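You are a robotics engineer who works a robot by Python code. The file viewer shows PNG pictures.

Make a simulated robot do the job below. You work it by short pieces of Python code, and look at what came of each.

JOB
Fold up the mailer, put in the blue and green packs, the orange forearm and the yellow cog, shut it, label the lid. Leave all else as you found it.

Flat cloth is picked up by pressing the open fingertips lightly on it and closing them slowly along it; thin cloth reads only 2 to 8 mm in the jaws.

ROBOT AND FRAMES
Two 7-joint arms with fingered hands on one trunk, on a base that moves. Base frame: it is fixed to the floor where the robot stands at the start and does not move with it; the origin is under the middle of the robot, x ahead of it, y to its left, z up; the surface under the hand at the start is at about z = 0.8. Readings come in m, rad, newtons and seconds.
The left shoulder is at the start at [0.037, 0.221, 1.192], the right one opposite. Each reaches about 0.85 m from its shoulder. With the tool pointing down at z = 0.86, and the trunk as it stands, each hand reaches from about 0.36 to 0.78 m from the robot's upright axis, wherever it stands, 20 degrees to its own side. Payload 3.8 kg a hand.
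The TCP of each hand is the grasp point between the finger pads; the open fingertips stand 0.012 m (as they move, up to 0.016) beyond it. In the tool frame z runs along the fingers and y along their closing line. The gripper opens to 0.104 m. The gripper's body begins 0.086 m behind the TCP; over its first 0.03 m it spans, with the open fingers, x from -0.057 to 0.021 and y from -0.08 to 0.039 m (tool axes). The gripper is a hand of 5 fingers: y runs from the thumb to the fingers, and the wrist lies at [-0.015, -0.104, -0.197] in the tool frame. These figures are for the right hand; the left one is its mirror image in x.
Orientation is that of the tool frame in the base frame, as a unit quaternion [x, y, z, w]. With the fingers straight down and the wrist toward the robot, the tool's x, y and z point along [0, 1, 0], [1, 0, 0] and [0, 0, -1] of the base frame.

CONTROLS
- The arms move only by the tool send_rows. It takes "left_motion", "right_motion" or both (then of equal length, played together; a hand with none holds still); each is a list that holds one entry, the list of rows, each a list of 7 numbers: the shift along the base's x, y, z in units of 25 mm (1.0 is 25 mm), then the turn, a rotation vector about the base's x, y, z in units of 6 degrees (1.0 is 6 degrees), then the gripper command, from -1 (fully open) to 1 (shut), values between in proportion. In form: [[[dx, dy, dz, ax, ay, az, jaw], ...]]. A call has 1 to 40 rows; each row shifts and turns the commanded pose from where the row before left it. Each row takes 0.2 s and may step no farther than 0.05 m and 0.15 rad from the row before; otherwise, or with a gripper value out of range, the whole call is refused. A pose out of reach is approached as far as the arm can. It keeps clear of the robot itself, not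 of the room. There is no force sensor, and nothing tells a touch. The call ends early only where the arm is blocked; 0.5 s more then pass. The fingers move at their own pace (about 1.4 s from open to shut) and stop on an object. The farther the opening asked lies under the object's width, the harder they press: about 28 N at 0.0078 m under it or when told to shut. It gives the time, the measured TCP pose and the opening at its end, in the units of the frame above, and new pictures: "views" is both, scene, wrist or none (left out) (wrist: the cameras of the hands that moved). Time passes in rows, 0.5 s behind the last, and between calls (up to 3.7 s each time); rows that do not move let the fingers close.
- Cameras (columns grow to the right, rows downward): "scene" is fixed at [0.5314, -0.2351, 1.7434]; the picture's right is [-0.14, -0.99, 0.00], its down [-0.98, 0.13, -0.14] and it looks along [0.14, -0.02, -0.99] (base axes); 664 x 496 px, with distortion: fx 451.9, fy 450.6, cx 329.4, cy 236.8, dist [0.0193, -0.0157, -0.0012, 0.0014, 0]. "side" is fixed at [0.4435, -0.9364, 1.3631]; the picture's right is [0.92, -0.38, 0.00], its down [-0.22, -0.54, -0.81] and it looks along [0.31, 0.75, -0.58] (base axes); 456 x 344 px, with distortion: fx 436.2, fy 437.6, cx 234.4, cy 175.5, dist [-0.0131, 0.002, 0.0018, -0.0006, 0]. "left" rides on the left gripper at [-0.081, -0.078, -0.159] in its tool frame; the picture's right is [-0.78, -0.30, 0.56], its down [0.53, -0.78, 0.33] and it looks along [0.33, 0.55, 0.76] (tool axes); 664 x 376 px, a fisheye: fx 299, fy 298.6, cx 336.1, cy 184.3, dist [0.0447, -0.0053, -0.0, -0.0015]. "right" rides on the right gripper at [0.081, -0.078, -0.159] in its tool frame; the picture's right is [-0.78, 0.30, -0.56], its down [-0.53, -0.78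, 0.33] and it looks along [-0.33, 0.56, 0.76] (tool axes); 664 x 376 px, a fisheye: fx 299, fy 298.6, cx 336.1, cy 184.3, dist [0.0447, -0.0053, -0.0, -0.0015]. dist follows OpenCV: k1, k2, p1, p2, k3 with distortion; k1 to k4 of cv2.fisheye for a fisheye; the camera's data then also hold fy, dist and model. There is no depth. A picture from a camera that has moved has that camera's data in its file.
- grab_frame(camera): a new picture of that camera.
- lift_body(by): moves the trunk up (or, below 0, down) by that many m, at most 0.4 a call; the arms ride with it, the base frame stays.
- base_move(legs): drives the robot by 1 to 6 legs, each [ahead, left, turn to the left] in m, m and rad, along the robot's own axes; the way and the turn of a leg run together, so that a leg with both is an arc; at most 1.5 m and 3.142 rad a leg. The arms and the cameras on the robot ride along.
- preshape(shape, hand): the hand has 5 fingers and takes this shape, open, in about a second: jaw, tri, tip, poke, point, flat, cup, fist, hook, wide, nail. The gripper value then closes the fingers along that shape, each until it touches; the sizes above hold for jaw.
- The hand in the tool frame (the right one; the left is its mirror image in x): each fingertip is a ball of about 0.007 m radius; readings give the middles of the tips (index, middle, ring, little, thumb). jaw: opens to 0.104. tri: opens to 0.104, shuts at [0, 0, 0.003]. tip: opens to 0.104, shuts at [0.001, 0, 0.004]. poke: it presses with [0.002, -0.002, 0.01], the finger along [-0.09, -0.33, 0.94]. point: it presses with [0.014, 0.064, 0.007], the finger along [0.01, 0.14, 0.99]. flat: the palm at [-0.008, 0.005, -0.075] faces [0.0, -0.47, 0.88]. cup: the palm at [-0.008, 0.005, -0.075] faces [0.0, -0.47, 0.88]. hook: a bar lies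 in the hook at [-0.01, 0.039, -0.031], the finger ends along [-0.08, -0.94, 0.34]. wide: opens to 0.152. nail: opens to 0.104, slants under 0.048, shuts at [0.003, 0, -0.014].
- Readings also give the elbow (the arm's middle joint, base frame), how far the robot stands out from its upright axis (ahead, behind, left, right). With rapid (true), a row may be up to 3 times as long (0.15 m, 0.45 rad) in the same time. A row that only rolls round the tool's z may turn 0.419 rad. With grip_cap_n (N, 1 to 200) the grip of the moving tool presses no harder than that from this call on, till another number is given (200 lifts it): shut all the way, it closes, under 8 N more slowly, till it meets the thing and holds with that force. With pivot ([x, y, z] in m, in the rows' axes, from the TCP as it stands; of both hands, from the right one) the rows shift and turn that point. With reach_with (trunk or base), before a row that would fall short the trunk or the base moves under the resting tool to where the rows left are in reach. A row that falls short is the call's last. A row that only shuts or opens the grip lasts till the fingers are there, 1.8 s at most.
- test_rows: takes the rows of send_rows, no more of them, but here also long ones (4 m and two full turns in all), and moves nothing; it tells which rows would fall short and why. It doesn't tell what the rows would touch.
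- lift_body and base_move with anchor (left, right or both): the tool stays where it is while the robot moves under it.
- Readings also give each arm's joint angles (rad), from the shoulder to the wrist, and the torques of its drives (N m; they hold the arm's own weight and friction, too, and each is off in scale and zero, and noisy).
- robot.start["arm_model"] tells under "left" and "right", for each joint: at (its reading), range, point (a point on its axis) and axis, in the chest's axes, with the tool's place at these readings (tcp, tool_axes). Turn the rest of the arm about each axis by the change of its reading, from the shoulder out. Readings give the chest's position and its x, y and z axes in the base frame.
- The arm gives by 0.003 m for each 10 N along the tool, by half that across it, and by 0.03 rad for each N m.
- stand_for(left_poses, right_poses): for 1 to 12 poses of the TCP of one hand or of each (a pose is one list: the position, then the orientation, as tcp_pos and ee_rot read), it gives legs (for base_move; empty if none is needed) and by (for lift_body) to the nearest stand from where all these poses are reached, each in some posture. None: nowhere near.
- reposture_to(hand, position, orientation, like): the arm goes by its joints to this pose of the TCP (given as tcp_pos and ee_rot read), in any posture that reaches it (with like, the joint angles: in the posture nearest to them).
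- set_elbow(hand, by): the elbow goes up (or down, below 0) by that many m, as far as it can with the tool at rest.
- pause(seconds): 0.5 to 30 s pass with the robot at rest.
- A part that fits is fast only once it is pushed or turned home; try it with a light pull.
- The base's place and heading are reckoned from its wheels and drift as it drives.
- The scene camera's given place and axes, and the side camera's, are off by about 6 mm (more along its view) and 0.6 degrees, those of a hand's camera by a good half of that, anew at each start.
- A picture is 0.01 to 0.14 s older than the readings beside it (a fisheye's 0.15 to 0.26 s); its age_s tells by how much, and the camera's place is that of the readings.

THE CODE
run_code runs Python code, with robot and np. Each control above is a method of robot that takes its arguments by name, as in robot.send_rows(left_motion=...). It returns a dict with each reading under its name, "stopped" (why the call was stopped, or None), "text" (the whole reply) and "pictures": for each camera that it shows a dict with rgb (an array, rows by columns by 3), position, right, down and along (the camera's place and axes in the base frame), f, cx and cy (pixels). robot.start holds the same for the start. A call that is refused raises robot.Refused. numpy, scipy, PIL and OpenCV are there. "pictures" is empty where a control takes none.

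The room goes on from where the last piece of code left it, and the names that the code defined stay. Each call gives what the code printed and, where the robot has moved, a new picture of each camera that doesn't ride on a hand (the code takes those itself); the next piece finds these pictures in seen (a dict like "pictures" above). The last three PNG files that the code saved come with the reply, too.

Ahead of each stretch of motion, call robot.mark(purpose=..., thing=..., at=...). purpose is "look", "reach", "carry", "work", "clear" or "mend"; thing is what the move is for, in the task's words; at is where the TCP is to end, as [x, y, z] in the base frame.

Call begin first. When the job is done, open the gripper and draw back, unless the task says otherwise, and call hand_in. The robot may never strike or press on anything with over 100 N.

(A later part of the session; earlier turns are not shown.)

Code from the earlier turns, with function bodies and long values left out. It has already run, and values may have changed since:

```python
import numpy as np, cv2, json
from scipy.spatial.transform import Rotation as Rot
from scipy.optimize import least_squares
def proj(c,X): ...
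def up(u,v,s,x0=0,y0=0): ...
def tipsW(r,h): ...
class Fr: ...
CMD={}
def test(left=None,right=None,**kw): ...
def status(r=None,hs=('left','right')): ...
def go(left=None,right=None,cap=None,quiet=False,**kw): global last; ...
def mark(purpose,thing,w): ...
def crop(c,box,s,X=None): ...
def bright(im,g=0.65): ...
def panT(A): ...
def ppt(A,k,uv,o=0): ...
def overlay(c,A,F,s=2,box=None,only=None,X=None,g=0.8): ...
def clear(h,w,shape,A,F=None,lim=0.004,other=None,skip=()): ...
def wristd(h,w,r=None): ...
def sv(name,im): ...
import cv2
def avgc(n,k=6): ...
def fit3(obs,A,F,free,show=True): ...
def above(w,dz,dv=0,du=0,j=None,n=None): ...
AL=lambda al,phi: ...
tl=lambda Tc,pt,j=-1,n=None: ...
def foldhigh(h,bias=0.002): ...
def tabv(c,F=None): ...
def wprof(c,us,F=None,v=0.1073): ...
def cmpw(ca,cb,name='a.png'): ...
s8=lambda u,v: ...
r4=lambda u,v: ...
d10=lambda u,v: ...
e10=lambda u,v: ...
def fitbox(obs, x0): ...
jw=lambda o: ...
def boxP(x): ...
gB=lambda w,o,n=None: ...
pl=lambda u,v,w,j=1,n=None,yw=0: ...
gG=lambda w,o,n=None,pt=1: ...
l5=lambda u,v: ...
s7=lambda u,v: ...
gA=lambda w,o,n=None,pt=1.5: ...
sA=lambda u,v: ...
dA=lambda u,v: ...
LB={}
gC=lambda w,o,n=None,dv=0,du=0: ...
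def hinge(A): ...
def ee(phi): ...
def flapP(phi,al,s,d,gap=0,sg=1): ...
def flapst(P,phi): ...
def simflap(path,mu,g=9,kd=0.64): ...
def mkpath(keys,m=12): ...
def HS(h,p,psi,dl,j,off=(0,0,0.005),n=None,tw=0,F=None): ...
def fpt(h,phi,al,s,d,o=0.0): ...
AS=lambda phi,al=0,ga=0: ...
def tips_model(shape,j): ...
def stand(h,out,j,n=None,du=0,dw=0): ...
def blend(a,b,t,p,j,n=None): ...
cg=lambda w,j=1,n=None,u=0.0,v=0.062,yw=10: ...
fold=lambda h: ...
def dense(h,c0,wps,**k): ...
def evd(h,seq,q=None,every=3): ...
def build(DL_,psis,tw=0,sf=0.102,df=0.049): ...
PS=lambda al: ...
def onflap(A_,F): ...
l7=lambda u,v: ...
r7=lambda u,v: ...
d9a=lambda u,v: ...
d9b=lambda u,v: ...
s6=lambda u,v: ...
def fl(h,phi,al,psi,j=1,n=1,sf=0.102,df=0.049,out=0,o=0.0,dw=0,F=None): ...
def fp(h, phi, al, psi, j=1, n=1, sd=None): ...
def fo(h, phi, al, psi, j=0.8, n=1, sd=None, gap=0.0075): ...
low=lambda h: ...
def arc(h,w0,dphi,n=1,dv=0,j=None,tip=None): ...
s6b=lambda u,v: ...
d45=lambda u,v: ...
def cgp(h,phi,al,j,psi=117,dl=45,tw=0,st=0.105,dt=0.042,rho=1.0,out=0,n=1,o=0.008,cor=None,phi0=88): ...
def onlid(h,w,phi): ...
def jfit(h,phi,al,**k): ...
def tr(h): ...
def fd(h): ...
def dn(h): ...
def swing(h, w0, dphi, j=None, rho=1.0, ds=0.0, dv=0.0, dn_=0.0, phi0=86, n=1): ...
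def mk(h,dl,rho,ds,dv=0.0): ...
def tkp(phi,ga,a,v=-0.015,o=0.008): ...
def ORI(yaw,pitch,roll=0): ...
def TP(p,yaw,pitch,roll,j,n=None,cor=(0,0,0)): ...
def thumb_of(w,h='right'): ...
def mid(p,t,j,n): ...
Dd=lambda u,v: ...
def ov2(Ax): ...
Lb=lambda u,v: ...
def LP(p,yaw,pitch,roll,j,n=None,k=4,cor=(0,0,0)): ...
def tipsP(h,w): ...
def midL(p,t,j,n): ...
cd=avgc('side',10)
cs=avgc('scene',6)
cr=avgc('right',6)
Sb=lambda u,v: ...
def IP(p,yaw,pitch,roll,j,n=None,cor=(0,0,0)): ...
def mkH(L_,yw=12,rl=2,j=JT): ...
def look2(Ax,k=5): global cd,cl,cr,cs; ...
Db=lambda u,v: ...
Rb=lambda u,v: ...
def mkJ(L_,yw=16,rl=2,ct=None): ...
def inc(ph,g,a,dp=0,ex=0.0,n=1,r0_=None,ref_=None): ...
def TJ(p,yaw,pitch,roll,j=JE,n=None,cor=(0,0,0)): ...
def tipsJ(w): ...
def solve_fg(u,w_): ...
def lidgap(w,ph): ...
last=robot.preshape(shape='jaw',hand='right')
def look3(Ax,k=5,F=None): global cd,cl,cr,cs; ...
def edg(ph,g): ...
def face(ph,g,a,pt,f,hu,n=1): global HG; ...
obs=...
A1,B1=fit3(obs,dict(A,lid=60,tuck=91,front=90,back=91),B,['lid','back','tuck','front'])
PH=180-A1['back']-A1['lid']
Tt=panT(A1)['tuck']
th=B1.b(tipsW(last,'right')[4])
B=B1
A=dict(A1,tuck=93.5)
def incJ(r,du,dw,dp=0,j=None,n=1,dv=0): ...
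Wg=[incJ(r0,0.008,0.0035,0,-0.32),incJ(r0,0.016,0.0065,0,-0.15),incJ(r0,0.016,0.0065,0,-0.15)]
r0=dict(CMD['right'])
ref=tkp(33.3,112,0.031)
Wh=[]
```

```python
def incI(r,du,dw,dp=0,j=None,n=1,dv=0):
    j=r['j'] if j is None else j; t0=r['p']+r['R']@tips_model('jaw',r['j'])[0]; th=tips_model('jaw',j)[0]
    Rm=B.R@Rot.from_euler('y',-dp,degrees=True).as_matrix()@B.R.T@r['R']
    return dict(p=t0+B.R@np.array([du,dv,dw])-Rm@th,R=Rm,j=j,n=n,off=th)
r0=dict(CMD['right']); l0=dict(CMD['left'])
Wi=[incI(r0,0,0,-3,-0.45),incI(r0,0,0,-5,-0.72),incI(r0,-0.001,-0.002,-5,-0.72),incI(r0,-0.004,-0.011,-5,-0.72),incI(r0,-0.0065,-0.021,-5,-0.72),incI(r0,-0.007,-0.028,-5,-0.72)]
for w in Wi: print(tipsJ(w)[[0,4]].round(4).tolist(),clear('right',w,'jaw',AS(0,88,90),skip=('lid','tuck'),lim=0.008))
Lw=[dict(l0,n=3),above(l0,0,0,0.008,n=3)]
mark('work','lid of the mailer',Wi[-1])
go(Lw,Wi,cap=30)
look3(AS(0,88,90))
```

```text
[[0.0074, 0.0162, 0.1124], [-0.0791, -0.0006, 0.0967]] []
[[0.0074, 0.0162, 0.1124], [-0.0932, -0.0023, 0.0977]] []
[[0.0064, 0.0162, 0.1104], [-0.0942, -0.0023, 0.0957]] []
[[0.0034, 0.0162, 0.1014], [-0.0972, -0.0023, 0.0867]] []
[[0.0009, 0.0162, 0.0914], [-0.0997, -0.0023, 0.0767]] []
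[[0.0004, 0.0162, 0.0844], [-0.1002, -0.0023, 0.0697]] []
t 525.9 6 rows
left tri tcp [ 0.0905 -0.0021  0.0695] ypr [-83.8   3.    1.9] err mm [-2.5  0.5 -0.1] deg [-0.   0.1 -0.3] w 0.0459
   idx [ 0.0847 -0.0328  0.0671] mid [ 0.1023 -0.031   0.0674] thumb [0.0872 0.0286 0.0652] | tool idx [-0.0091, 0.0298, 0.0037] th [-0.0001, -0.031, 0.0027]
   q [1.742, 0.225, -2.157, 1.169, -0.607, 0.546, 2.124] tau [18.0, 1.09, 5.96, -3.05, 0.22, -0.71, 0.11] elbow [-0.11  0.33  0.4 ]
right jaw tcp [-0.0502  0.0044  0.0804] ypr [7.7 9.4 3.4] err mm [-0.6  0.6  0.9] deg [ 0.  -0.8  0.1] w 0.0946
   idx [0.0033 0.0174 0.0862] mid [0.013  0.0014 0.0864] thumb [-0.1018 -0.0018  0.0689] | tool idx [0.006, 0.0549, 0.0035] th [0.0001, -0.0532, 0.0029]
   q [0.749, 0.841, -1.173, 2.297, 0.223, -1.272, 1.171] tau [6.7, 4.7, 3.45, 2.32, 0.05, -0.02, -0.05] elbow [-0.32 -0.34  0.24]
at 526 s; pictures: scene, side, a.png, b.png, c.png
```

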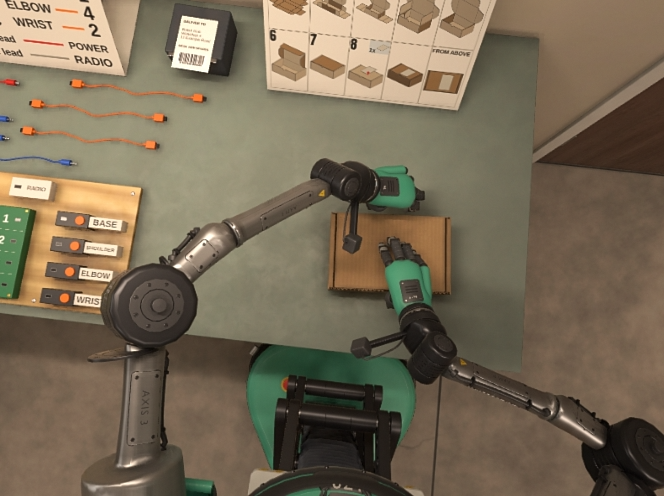

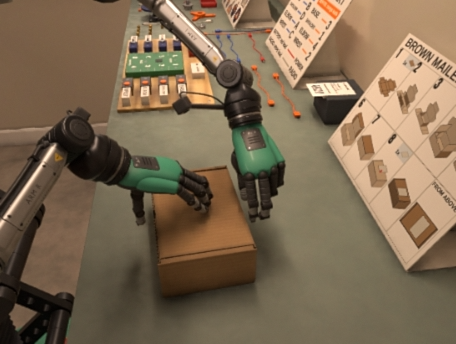

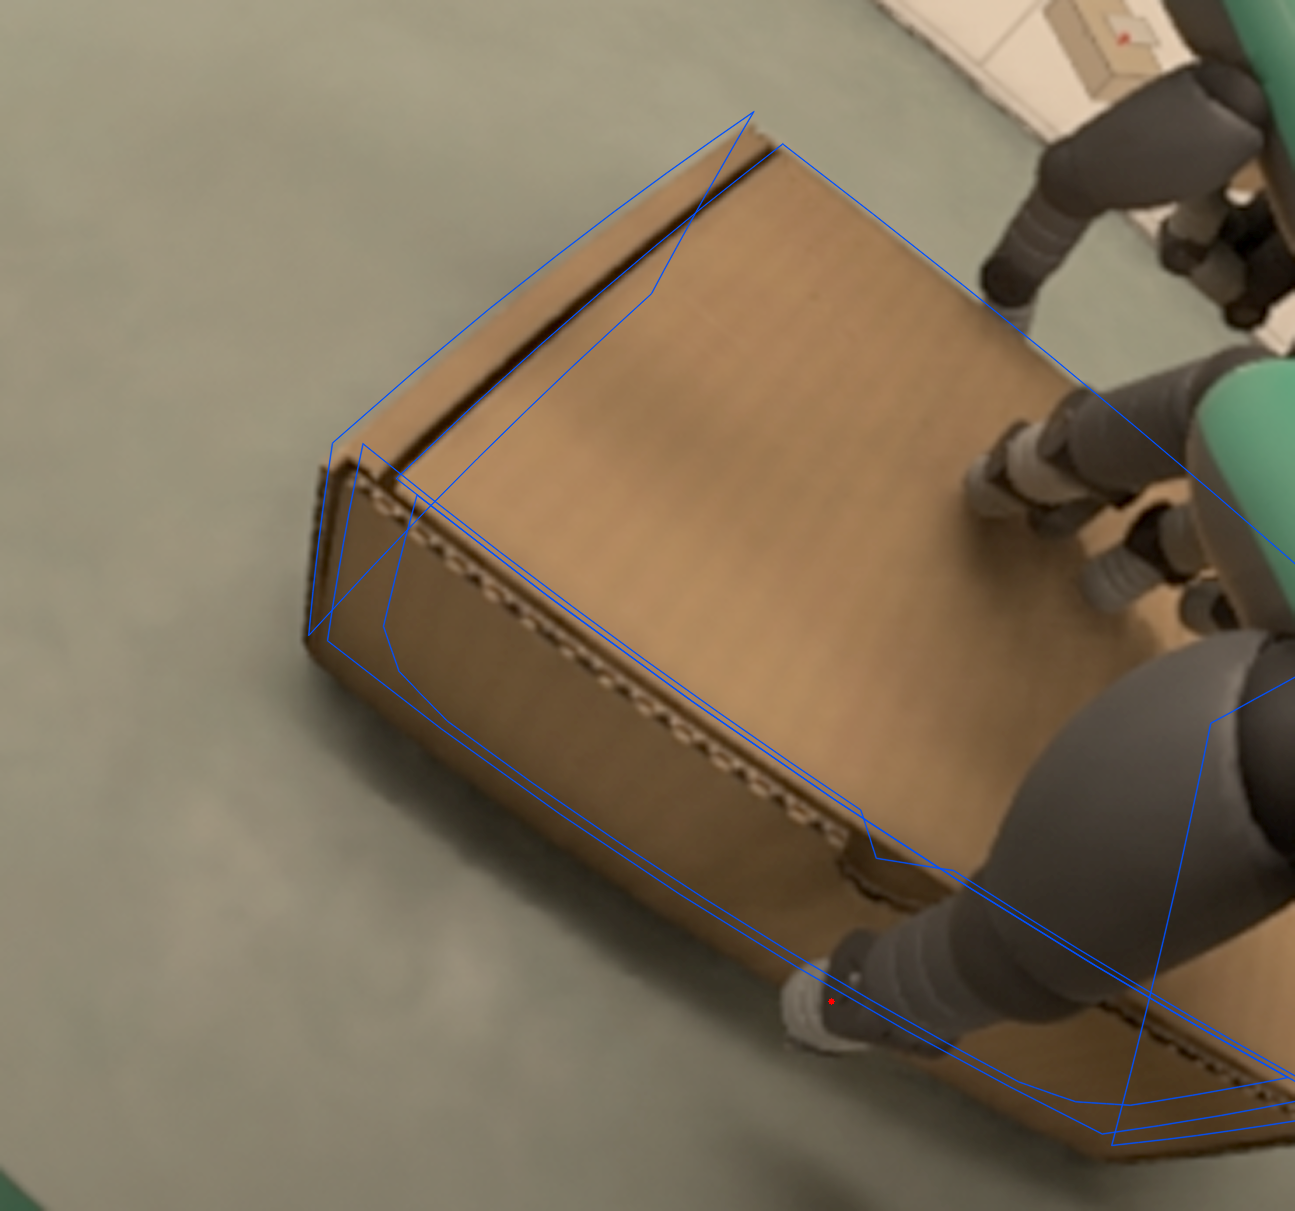

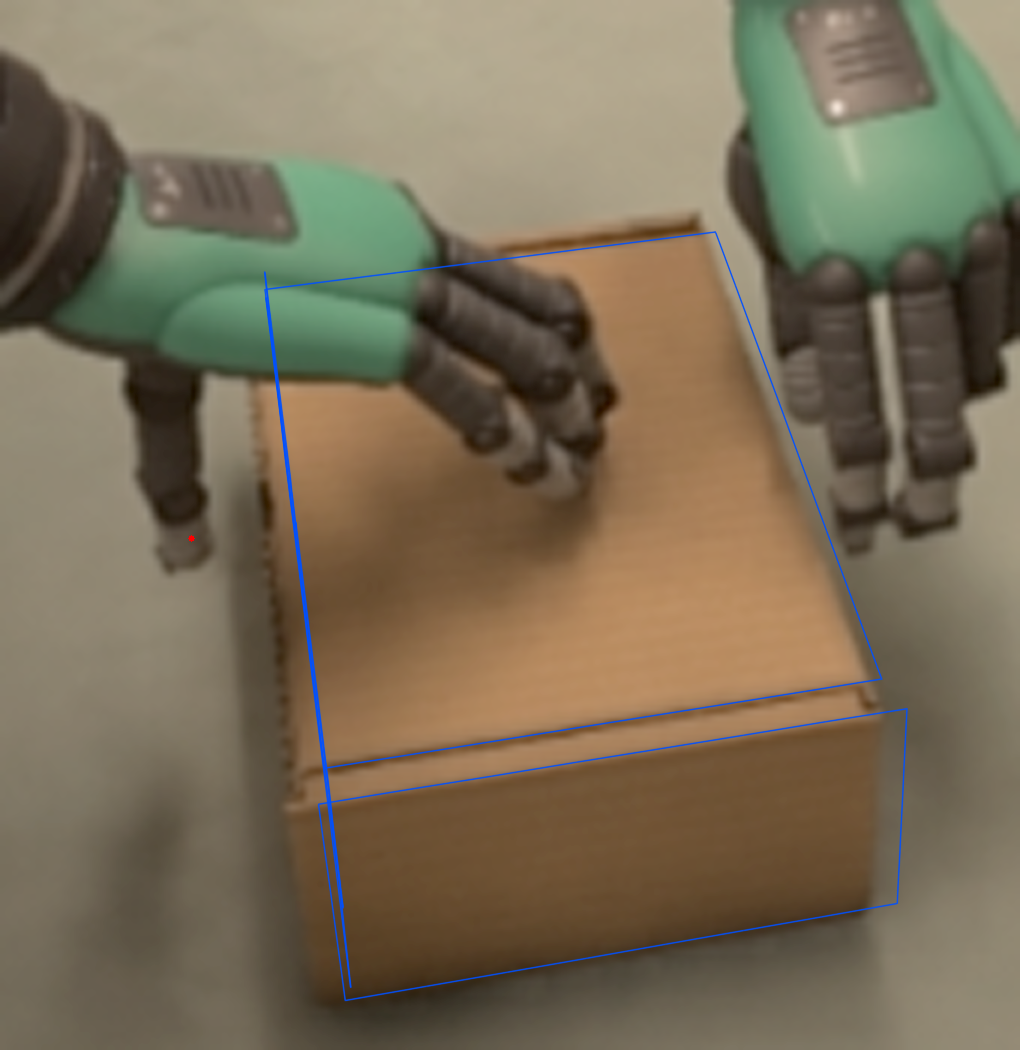

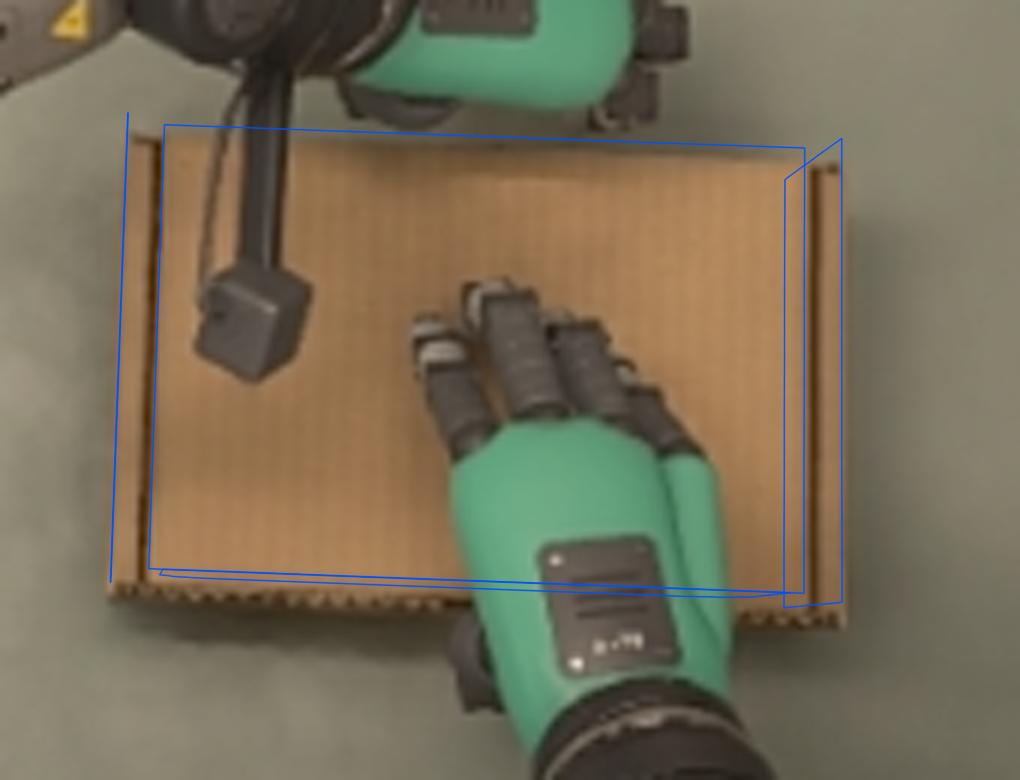

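```python
print(status())
```

```text
left tri tcp [ 0.0905 -0.0021  0.0695] ypr [-83.8   3.    1.9] err mm [-2.5  0.5 -0.1] deg [-0.   0.1 -0.3] w 0.0459
   idx [ 0.0847 -0.0328  0.0671] mid [ 0.1023 -0.031   0.0674] thumb [0.0872 0.0286 0.0652] | tool idx [-0.0091, 0.0298, 0.0037] th [-0.0001, -0.031, 0.0027]
   q [1.742, 0.225, -2.157, 1.169, -0.607, 0.546, 2.124] tau [18.0, 1.09, 5.96, -3.05, 0.22, -0.71, 0.11] elbow [-0.11  0.33  0.4 ]
right jaw tcp [-0.0502  0.0044  0.0804] ypr [7.7 9.4 3.4] err mm [-0.6  0.6  0.9] deg [ 0.  -0.8  0.1] w 0.0946
   idx [0.0033 0.0174 0.0862] mid [0.013  0.0014 0.0864] thumb [-0.1018 -0.0018  0.0689] | tool idx [0.006, 0.0549, 0.0035] th [0.0001, -0.0532, 0.0029]
   q [0.749, 0.841, -1.173, 2.297, 0.223, -1.272, 1.171] tau [6.7, 4.7, 3.45, 2.32, 0.05, -0.02, -0.05] elbow [-0.32 -0.34  0.24]
None
at 526 s; pictures: none, as the robot has not moved
```

```python
cs=avgc('scene',5); cd=avgc('side',5)
from PIL import Image
sv('a.png',up(cs,2) if False else Image.fromarray(cs['rgb']).resize((1328,992),Image.LANCZOS)) if False else None
Image.fromarray(np.asarray(cs['rgb']).astype('uint8')).resize((1328,992),Image.LANCZOS).save('a.png')
Image.fromarray(np.asarray(cd['rgb']).astype('uint8')).resize((1368,1032),Image.LANCZOS).save('b.png')
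print(LB)
print({k:v for k,v in last.items() if k not in('text','pictures')})
```

```text
{'fl': array([1.0437, 0.0238, 0.8728]), 'fr': array([ 1.0226, -0.0504,  0.8714]), 'br': array([ 1.133 , -0.0827,  0.873 ]), 'bl': array([ 1.1543, -0.0089,  0.8739]), 'dtr': array([ 1.0467, -0.0807,  0.8731]), 'dbr': array([ 1.0503, -0.0784,  0.7993])}
{'stopped': None, 'time': 525.9, 'left_tcp_pos': [0.7016, -0.3813, 0.8685], 'left_ee_rot': [0.999, -0.032, 0.016, 0.027], 'left_grip_width': 0.0459, 'left_shape': 'tri', 'left_fingertips': [[-0.0091, 0.0298, 0.0037], [0.0086, 0.0299, 0.004], [0.0249, -0.0077, -0.0562], [0.0368, -0.0085, -0.062], [-0.0001, -0.031, 0.0027]], 'left_joint angles': [1.742, 0.225, -2.157, 1.169, -0.607, 0.546, 2.124], 'left_joint torques': [18.0, 1.09, 5.96, -3.05, 0.22, -0.71, 0.11], 'left_elbow': [0.5592, -0.0196, 1.2038], 'right_tcp_pos': [0.5641, -0.351, 0.8794], 'right_ee_rot': [0.719, 0.69, 0.078, 0.038], 'right_grip_width': 0.0946, 'right_shape': 'jaw', 'right_fingertips': [[0.006, 0.0549, 0.0035], [-0.0111, 0.0624, 0.0035], [-0.0282, 0.0524, 0.0004], [-0.0422, 0.049, -0.0148], [0.0001, -0.0532, 0.0029]], 'right_joint angles': [0.749, 0.841, -1.173, 2.297, 0.223, -1.272, 1.171], 'right_joint torques': [6.7, 4.7, 3.45, 2.32, 0.05, -0.02, -0.05], 'right_elbow': [0.2418, -0.6449, 1.0359], "left joints allow a turn about the tool's z of": [0.698, -0.349], "right joints allow a turn about the tool's z of": [0.873, -4.189], 'trunk travel left (down, up)': [-0.269, 0.187], 'robot x, y, heading': [0.1729, -0.1918, -0.251], 'stands out': [0.619, 0.392, 0.362, 0.484], 'chest position': [0.1718, -0.1897, 1.2005], 'chest axes': [[0.9648, -0.247, -0.0904], [0.248, 0.9688, -0.0001], [0.0876, -0.0223, 0.9959]]}
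at 526 s; pictures: a.png, b.png
```

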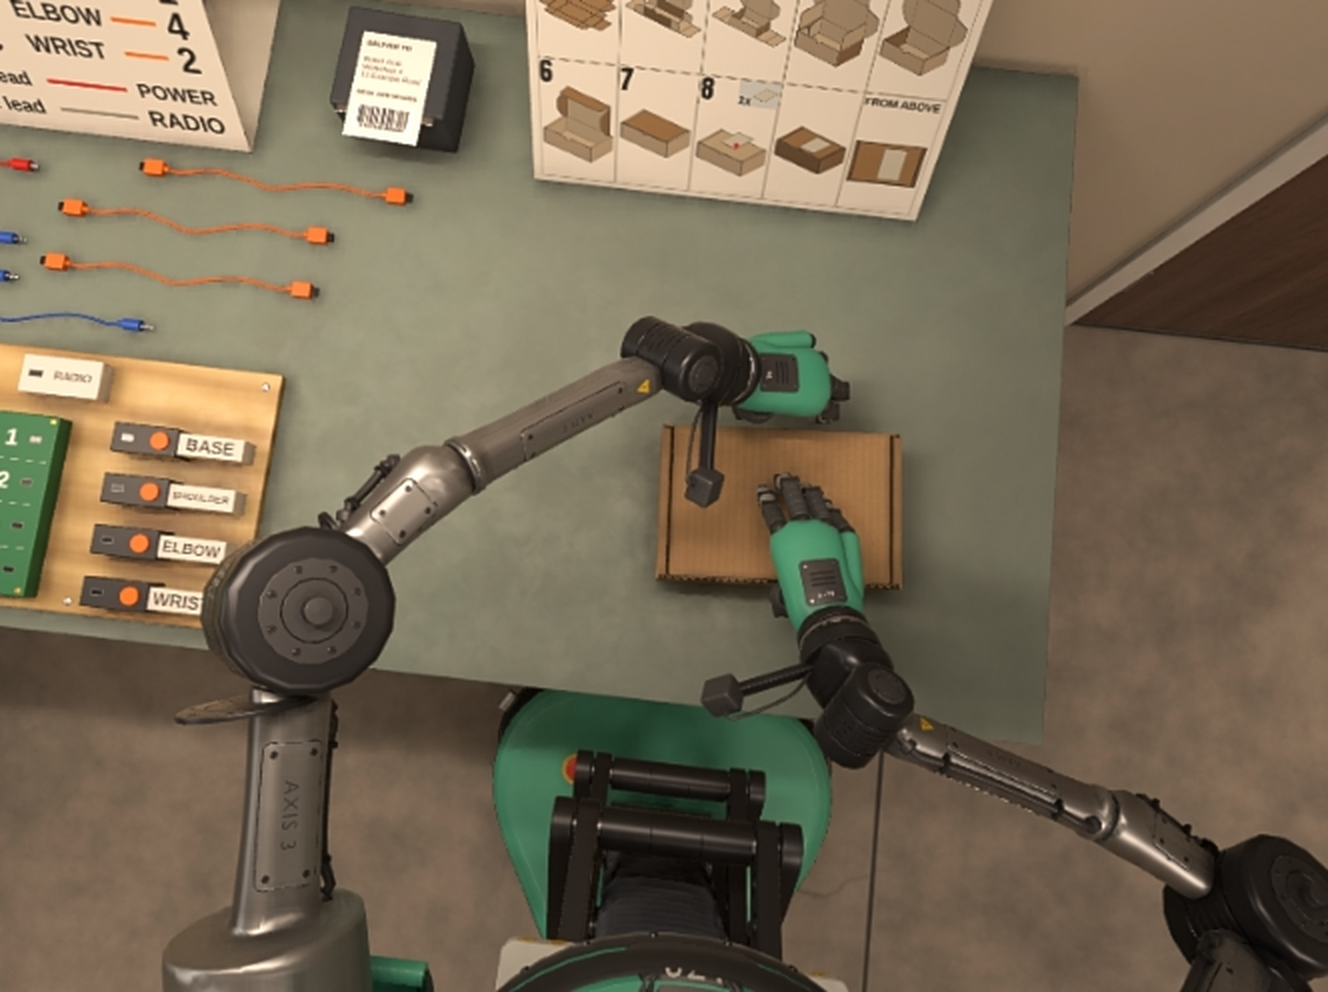

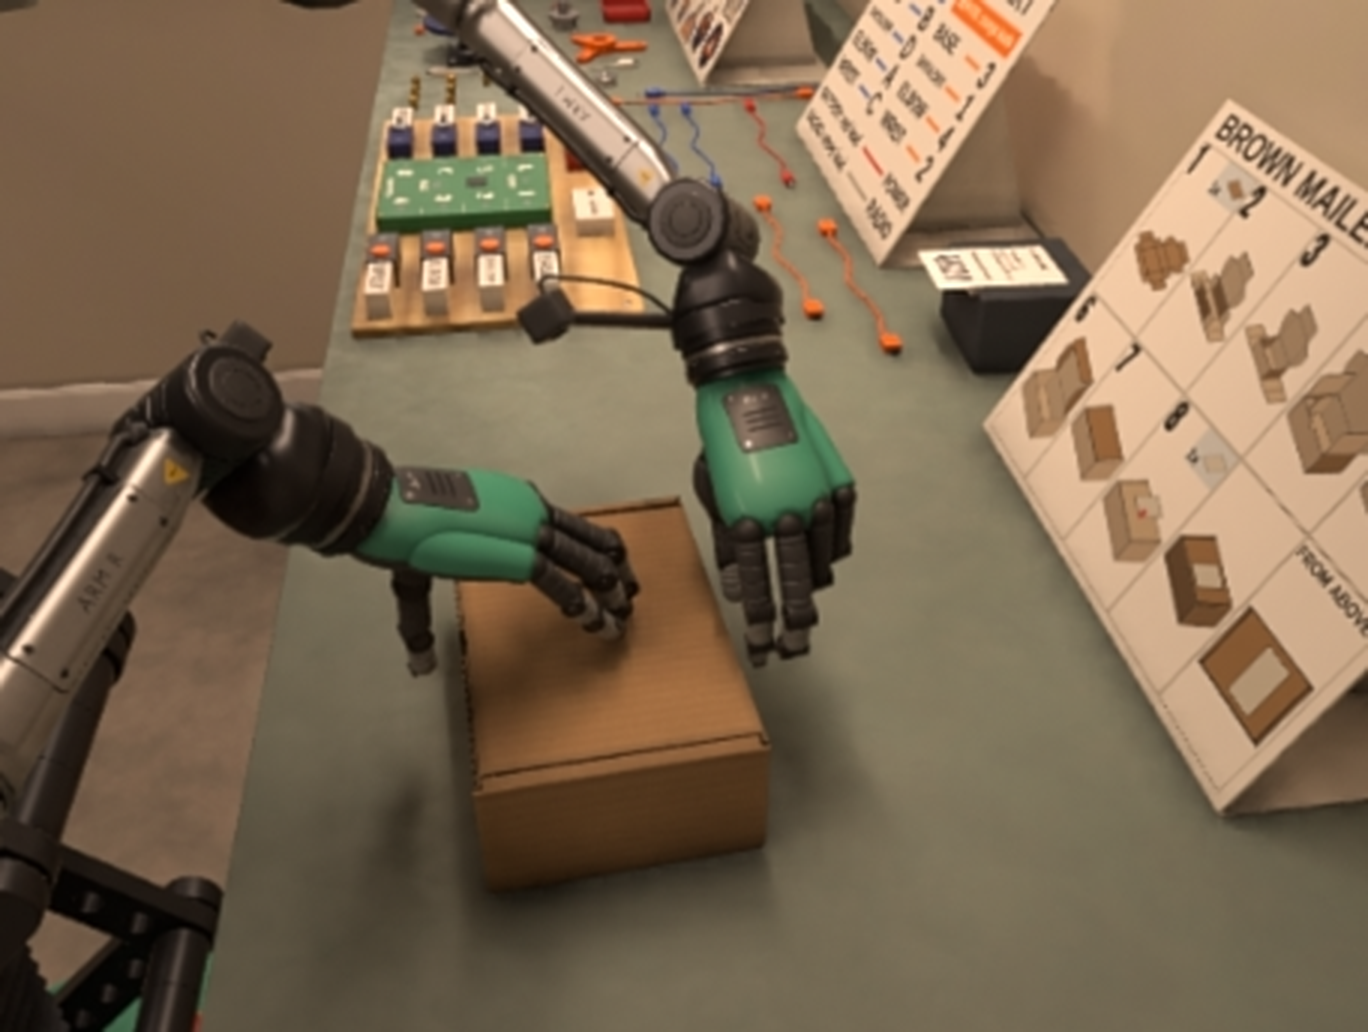

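```python
print([ (j['range']) for j in robot.start['arm_model']['left']['joints']] if 'joints' in robot.start['arm_model']['left'] else robot.start['arm_model']['left'])
sv('a.png',bright(crop(cd,(290,65,380,135),12),0.8))
sv('b.png',bright(crop(cs,(150,0,260,90),10),0.8))
sv('c.png',bright(crop(cs,(330,20,490,115),8),0.9))
```

```text
{'at': [0.8416, -0.0267, -0.71017, 1.89857, 0.04992, -1.99299, 0.73025], 'range': [[-1.15192, 2.96706], [-0.40143, 2.56563], [-2.56563, 2.56563], [0.03491, 2.51327], [-2.86234, 2.86234], [-2.00713, 2.00713], [-3.00197, 3.00197]], 'point': [[0.0398, 0.1522, 0.0002], [0.0398, 0.2213, 0.0002], [0.1051, 0.2189, -0.0581], [0.2721, 0.1941, -0.1772], [0.3213, 0.1233, -0.1105], [0.3717, -0.0123, 0.0592], [0.4088, -0.0123, 0.0186]], 'axis': [[0.0, -1.0, 0.0001], [0.6661, 0.0001, 0.7459], [-0.7456, 0.0268, 0.6659], [-0.4494, -0.758, -0.4727], [-0.2258, 0.6084, -0.7609], [-0.4919, -0.7454, -0.45], [-0.6745, -0.0005, 0.7383]], 'slides': [False, False, False, False, False, False, False], 'tcp': [0.4943, -0.0272, -0.1273], 'tool_axes': [[-0.0007, 1.0, 0.0001], [0.9955, 0.0007, 0.0944], [0.0944, 0.0002, -0.9955]]}
at 526 s; pictures: a.png, b.png, c.png
```

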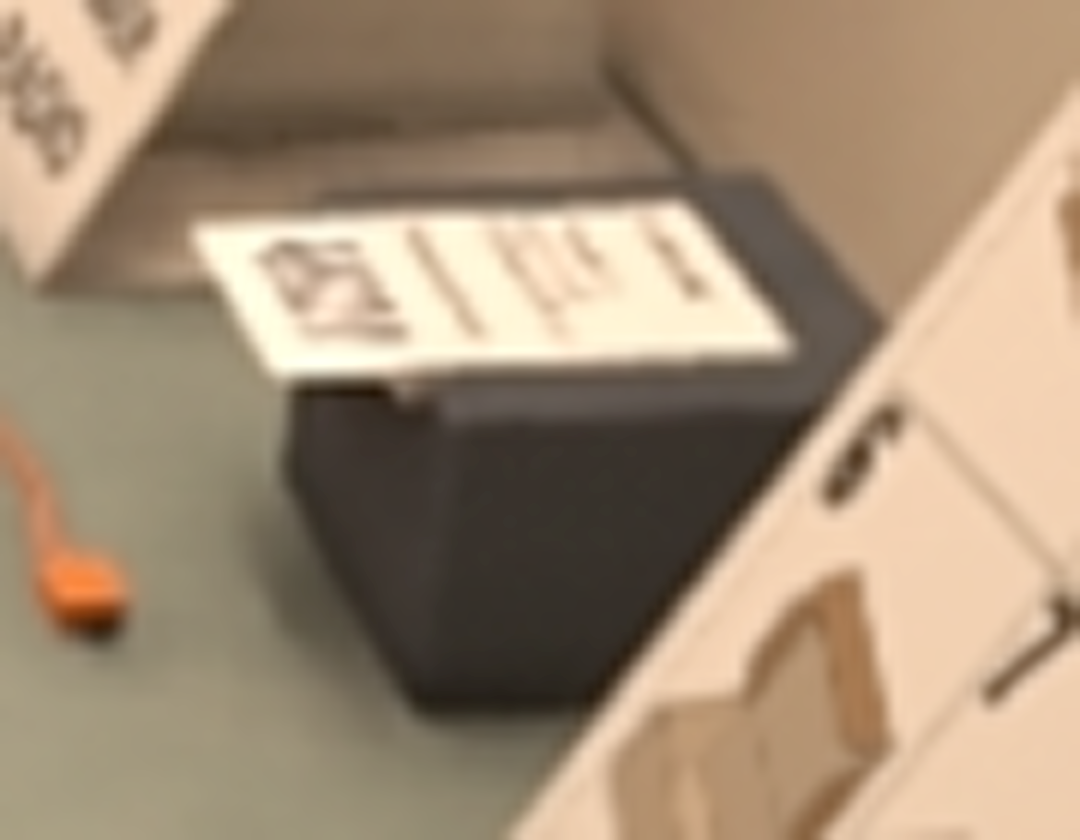

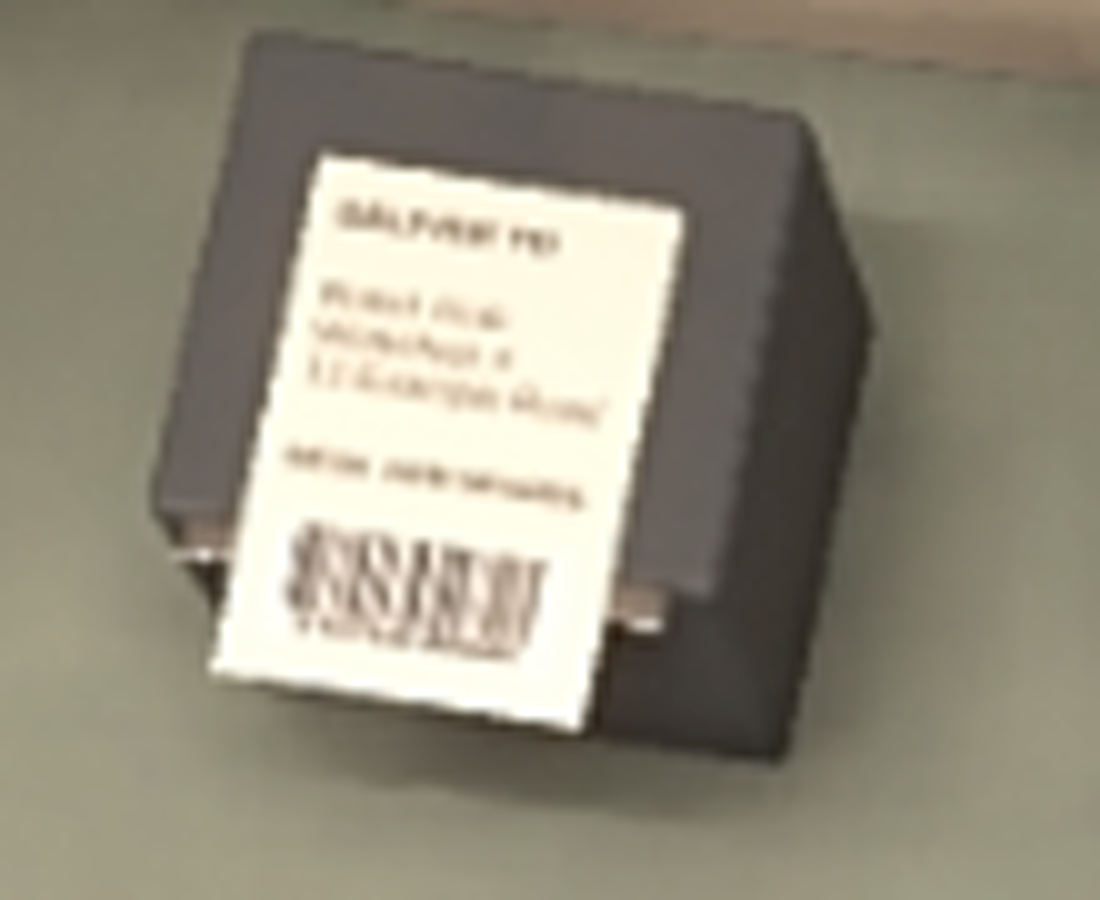

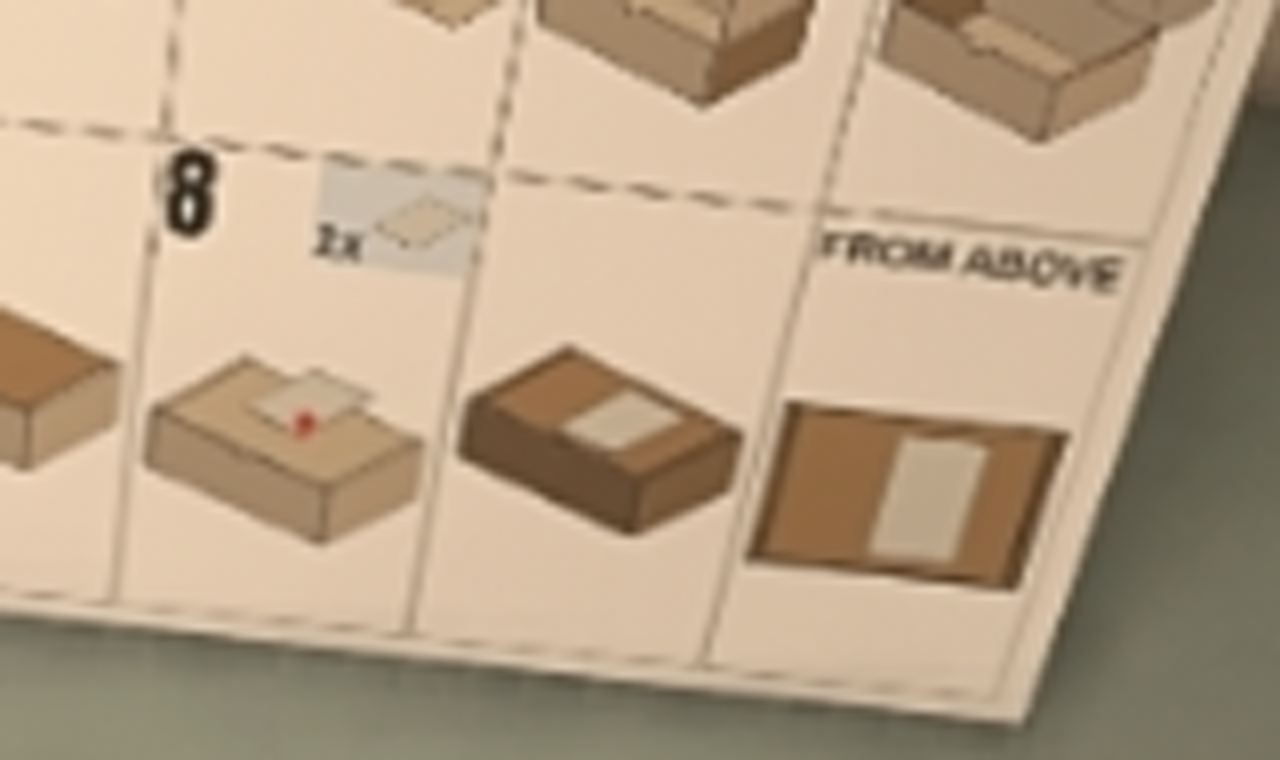

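```python
src=np.float32([(790,402),(1070,433),(1015,590),(746,558)]); dst=np.float32([(0.0755,0.118),(0.0755,-0.118),(-0.0755,-0.118),(-0.0755,0.118)])
Hh=cv2.getPerspectiveTransform(src,dst); q_=cv2.perspectiveTransform(np.float32([[(905,436),(990,445),(953,562),(869,553)]]),Hh)[0]; print('label on sheet',q_.round(4),q_.mean(0))
# label frame
fm=(LB['fl']+LB['fr'])/2; bm=(LB['bl']+LB['br'])/2; ly=np.arctan2(*(bm-fm)[[1,0]]); print(fm,np.degrees(ly))
LFm=Fr(fm[:2],ly); print(LFm.b(fm), [ (k,LFm.b(v).round(4)) for k,v in LB.items()])
def LL(p,yaw,pitch,roll,j,n=None,k=4,F=None):
    F=F or LFm
    Rm=F.R@B.R.T@ORI(yaw,pitch,roll); th=tips_model('tri',j)[k]*[-1,1,1] if k is not None else np.zeros(3)
    return dict(p=F.w(np.array(p,float))-Rm@th,R=Rm,j=j,n=n,off=th)
for pt in (50,55,60,65):
    w=LL((0.011,0,0.0735-0.0075),0,pt,0,1)
    print(pt,'wristd',round(wristd('left',w),3),'wrist w',LFm.b(w['p']+w['R']@np.array([0.015,-0.104,-0.197])).round(3), robot.stand_for(left_poses=[list(w['p'])+list(Rot.from_matrix(w['R']).as_quat())])['text'][:250])
sv('a.png',overlay(cs,A,B,6,(310,190,480,320),only=['lid','oL','oR']))
print(A)
```

```text
label on sheet [[ 0.0563  0.0148]
 [ 0.0567 -0.0569]
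 [-0.0558 -0.0584]
 [-0.0566  0.0145]] [ 0.0002 -0.0215]
[ 1.0332 -0.0133  0.8721] -16.392598532256894
[0.     0.     0.0731] [('fl', array([-0.0003,  0.0386,  0.0738])), ('fr', array([ 0.0003, -0.0386,  0.0724])), ('br', array([ 0.1154, -0.0384,  0.074 ])), ('bl', array([0.115 , 0.0384, 0.0749])), ('dtr', array([ 0.032 , -0.0608,  0.0741])), ('dbr', array([ 0.0348, -0.0576,  0.0003]))]
50 wristd 0.641 wrist w [-0.204  0.015  0.121] legs: []
by: -0.2
55 wristd 0.646 wrist w [-0.208  0.015  0.102] legs: []
by: -0.2
60 wristd 0.653 wrist w [-0.211  0.015  0.083] legs: []
by: -0.2
65 wristd 0.662 wrist w [-0.211  0.015  0.064] legs: [[0.075, 0.075, 0.0]]
by: -0.1
{'front': np.float64(90.94058020471878), 'efL': 90, 'efR': 90, 'ebR': 90, 'back': np.float64(91.34712082719541), 'lid': np.float64(59.85515351299642), 'ebL': 90, 'roll': 0, 'h': 0, 'oL': 90, 'oR': 90, 'sR': 90, 'iR': 90, 'pitch': 0, 'sL': 90, 'iL': 90, 'dL': np.float64(87.95915514347973), 'dR': np.float64(83.49414960444523), 'tuck': 93.5}
at 526 s; pictures: scene, side, a.png
```

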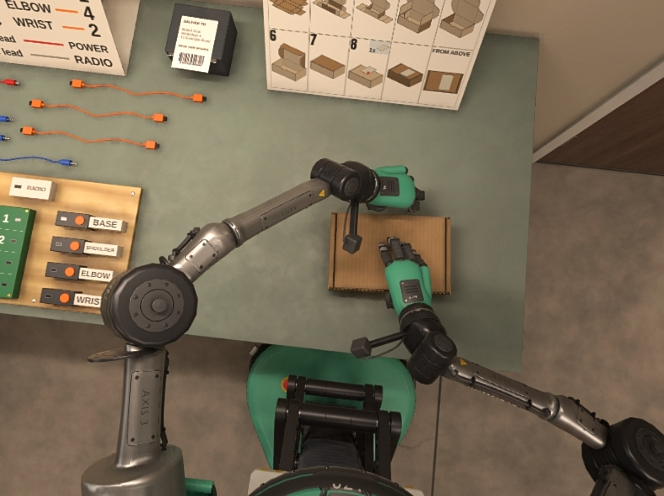

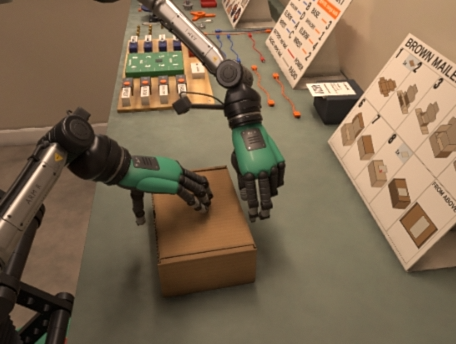

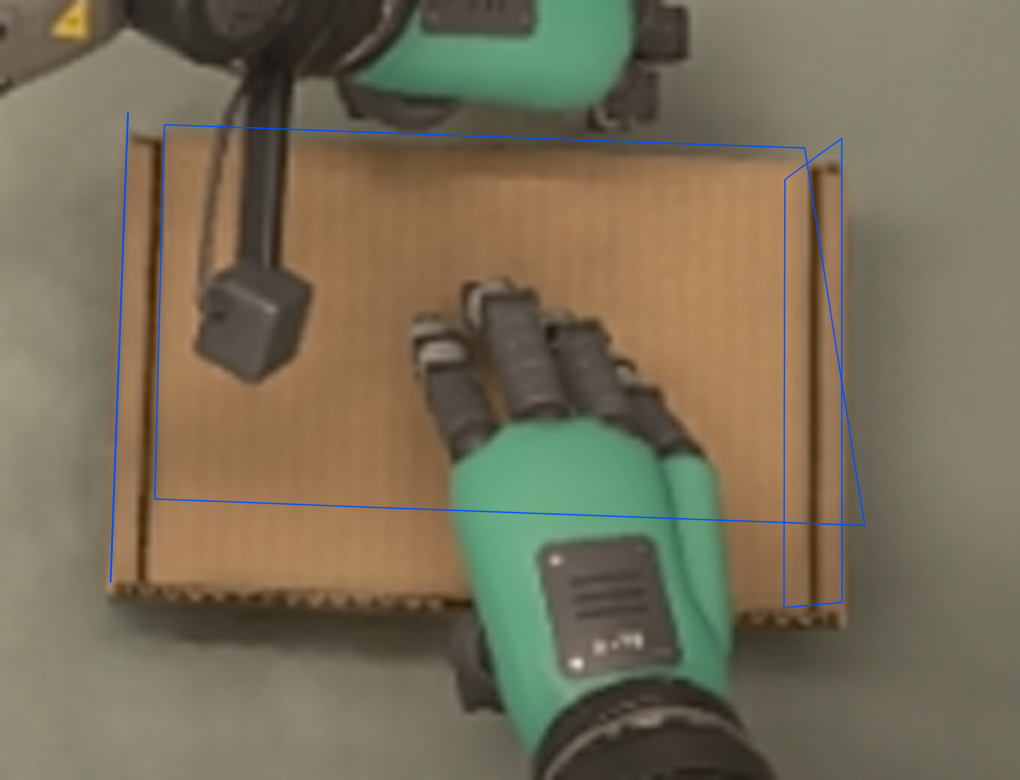

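```python
A=dict(A); A['lid']=90; A['tuck']=90
def fitbox(c,px,F):
    Pb=np.array([(-0.0755,0.118,0.076),(0.0755,0.118,0.076),(0.0755,-0.118,0.076),(-0.0755,-0.118,0.076)])
    f=lambda x:(proj(c,Fr(F.cen+x[:2],F.yaw+x[2]).w(Pb))-np.array(px)).ravel()
    s=least_squares(f,[0,0,0],x_scale=[.001,.001,.01]); F2=Fr(F.cen+s.x[:2],F.yaw+s.x[2]); print(F2.cen,np.degrees(F2.yaw),f(s.x).round(1)); return F2
B1=fitbox(cs,[Sb(108,597),Sb(130,136),Sb(843,165),Sb(847,624)],B)
print(B.b(np.r_[B1.cen,0.8]))
sv('a.png',overlay(cs,A,B1,6,(310,190,480,320),only=['lid','oL','oR','sL','sR']))
sv('b.png',overlay(cd,A,B1,6,(110,130,280,305),only=['lid','oR','front','sR']))
print({k:robot.start[k] for k in ('chest position','chest axes','trunk travel left (down, up)')})
wg=LL((0.011,0,0.0735-0.0075),0,60,0,1)
wu=above(CMD['left'],0.08); 
s=test(left=[wu,LL((-0.05,0,0.09),0,60,0,0.3),wg])
```

```text
[ 0.605  -0.3632] -9.875068375612717 [-0.2  0.2 -0.9 -0.2  0.9 -0.5  0.2  0.5]
[-0.0077 -0.0007  0.001 ]
{'chest position': [-0.0023, -0.0008, 1.1947], 'chest axes': [[0.9955, 0.0, -0.095], [0.0, 1.0, 0.0001], [0.095, -0.0001, 0.9955]], 'trunk travel left (down, up)': [-0.268, 0.189]}
19 rows: left hand would fall short: row 19 (row 19: the arm is stretched; short by 0.028 m and 0.0 rad; the last pose is in reach with the trunk moved by -0.1 m; with reach_with the robot looks for a place from which the rows are in reach)
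left fingertips at the last pose, as now bent (base frame): [[1.057, -0.031, 0.897], [1.062, -0.014, 0.897], [1.0, 0.022, 0.895], [0.997, 0.035, 0.897], [1.03, -0.013, 0.845]]
at 526 s; pictures: scene, side, a.png, b.png
```

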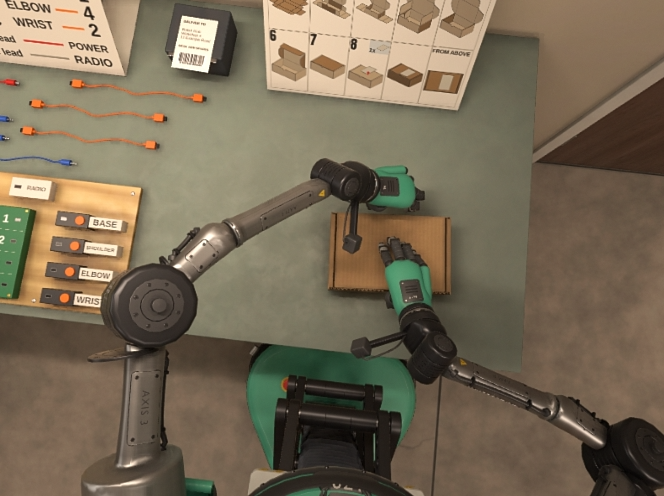

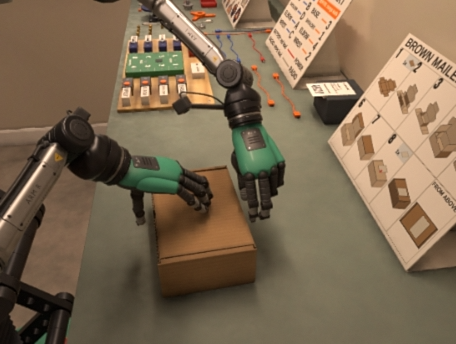

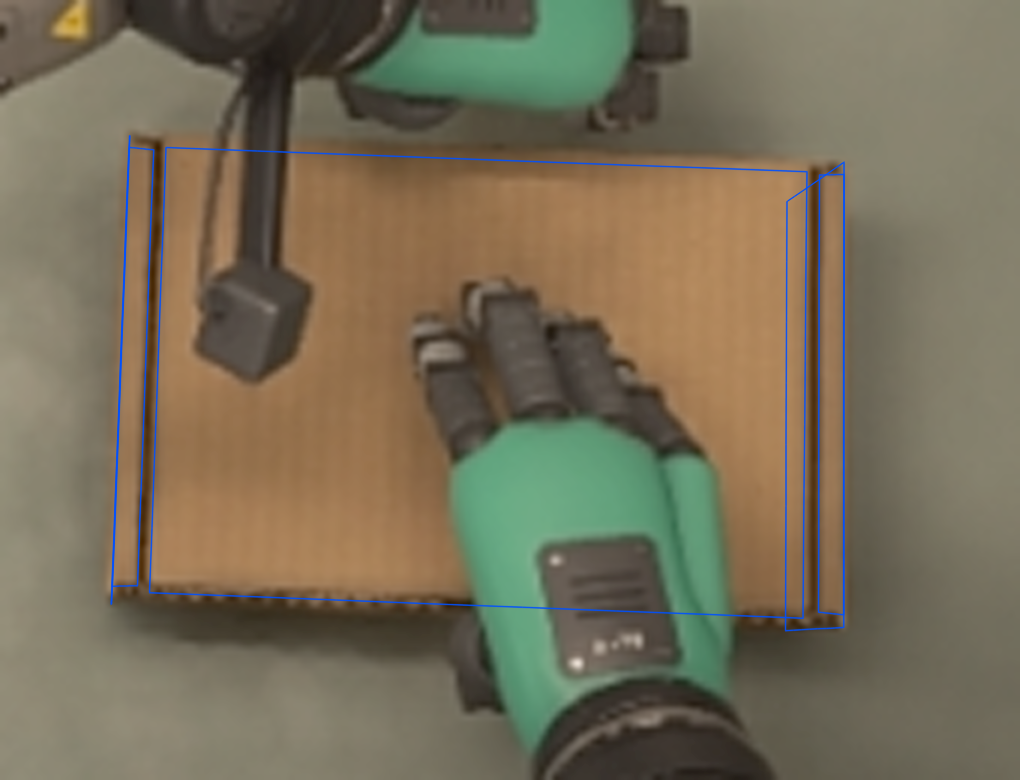

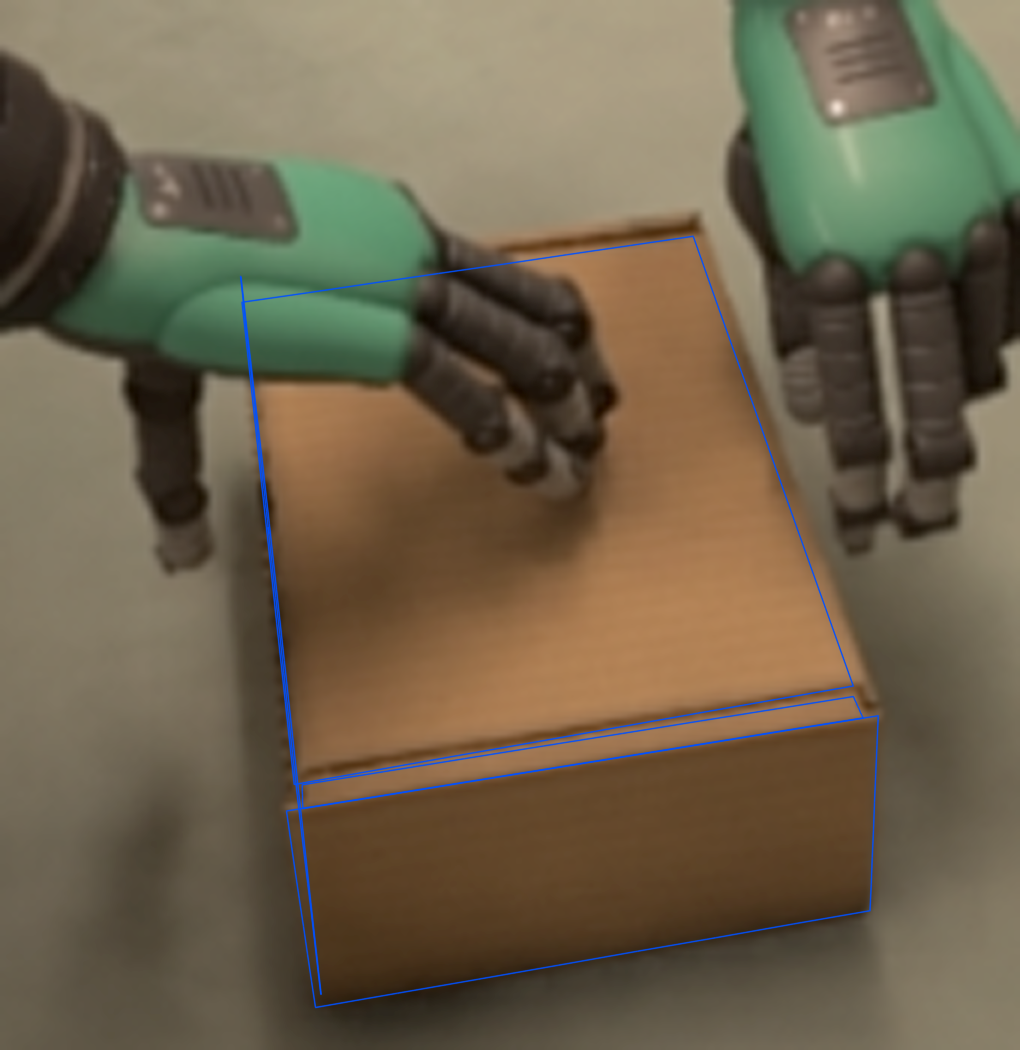

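```python
B=B1
sv('a.png',bright(crop(cs,(230,320,440,496),5),0.55))
sv('b.png',bright(crop(cd,(0,200,130,344),7),0.55))
print(robot.start['stands out']); print(robot.start['text'][:1500])
```

```text
[0.554, 0.316, 0.295, 0.55]
time: 0.0
left_tcp_pos: [0.479, -0.0283, 1.0209]
left_ee_rot: [0.707, 0.707, 0.0, 0.0]
left_grip_width: 0.1037
left_shape: jaw
left_fingertips: [[-0.0059, 0.0581, 0.0037], [0.0111, 0.0587, 0.0042], [0.0273, 0.0599, -0.0003], [0.0426, 0.0568, -0.0184], [0.0001, -0.0591, 0.0022]]
left_joint angles: [0.841, -0.026, -0.71, 1.899, 0.051, -1.993, 0.73]
left_joint torques: [12.98, -2.86, 2.94, 3.25, -0.59, 0.44, 0.11]
left_elbow: [0.2509, 0.194, 0.9928]
right_tcp_pos: [0.3956, -0.4281, 0.9937]
right_ee_rot: [0.707, 0.707, 0.0, 0.0]
right_grip_width: 0.1037
right_shape: jaw
right_fingertips: [[0.006, 0.0582, 0.0033], [-0.0111, 0.0589, 0.0034], [-0.0285, 0.0596, -0.0001], [-0.0431, 0.0564, -0.0187], [0.0003, -0.0585, 0.0019]]
right_joint angles: [0.597, 2.119, -0.784, 2.196, 1.592, -0.52, 0.415]
right_joint torques: [4.53, 13.38, 5.87, -1.92, -0.23, 0.69, -0.03]
right_elbow: [-0.0104, -0.4796, 1.3201]
trunk travel left (down, up): [-0.268, 0.189]
robot x, y, heading: [0.001, -0.0011, 0.005]
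stands out: [0.554, 0.316, 0.295, 0.55]
chest position: [-0.0023, -0.0008, 1.1947]
chest axes: [[0.9955, 0.0, -0.095], [0.0, 1.0, 0.0001], [0.095, -0.0001, 0.9955]]
at 526 s; pictures: a.png, b.png
```

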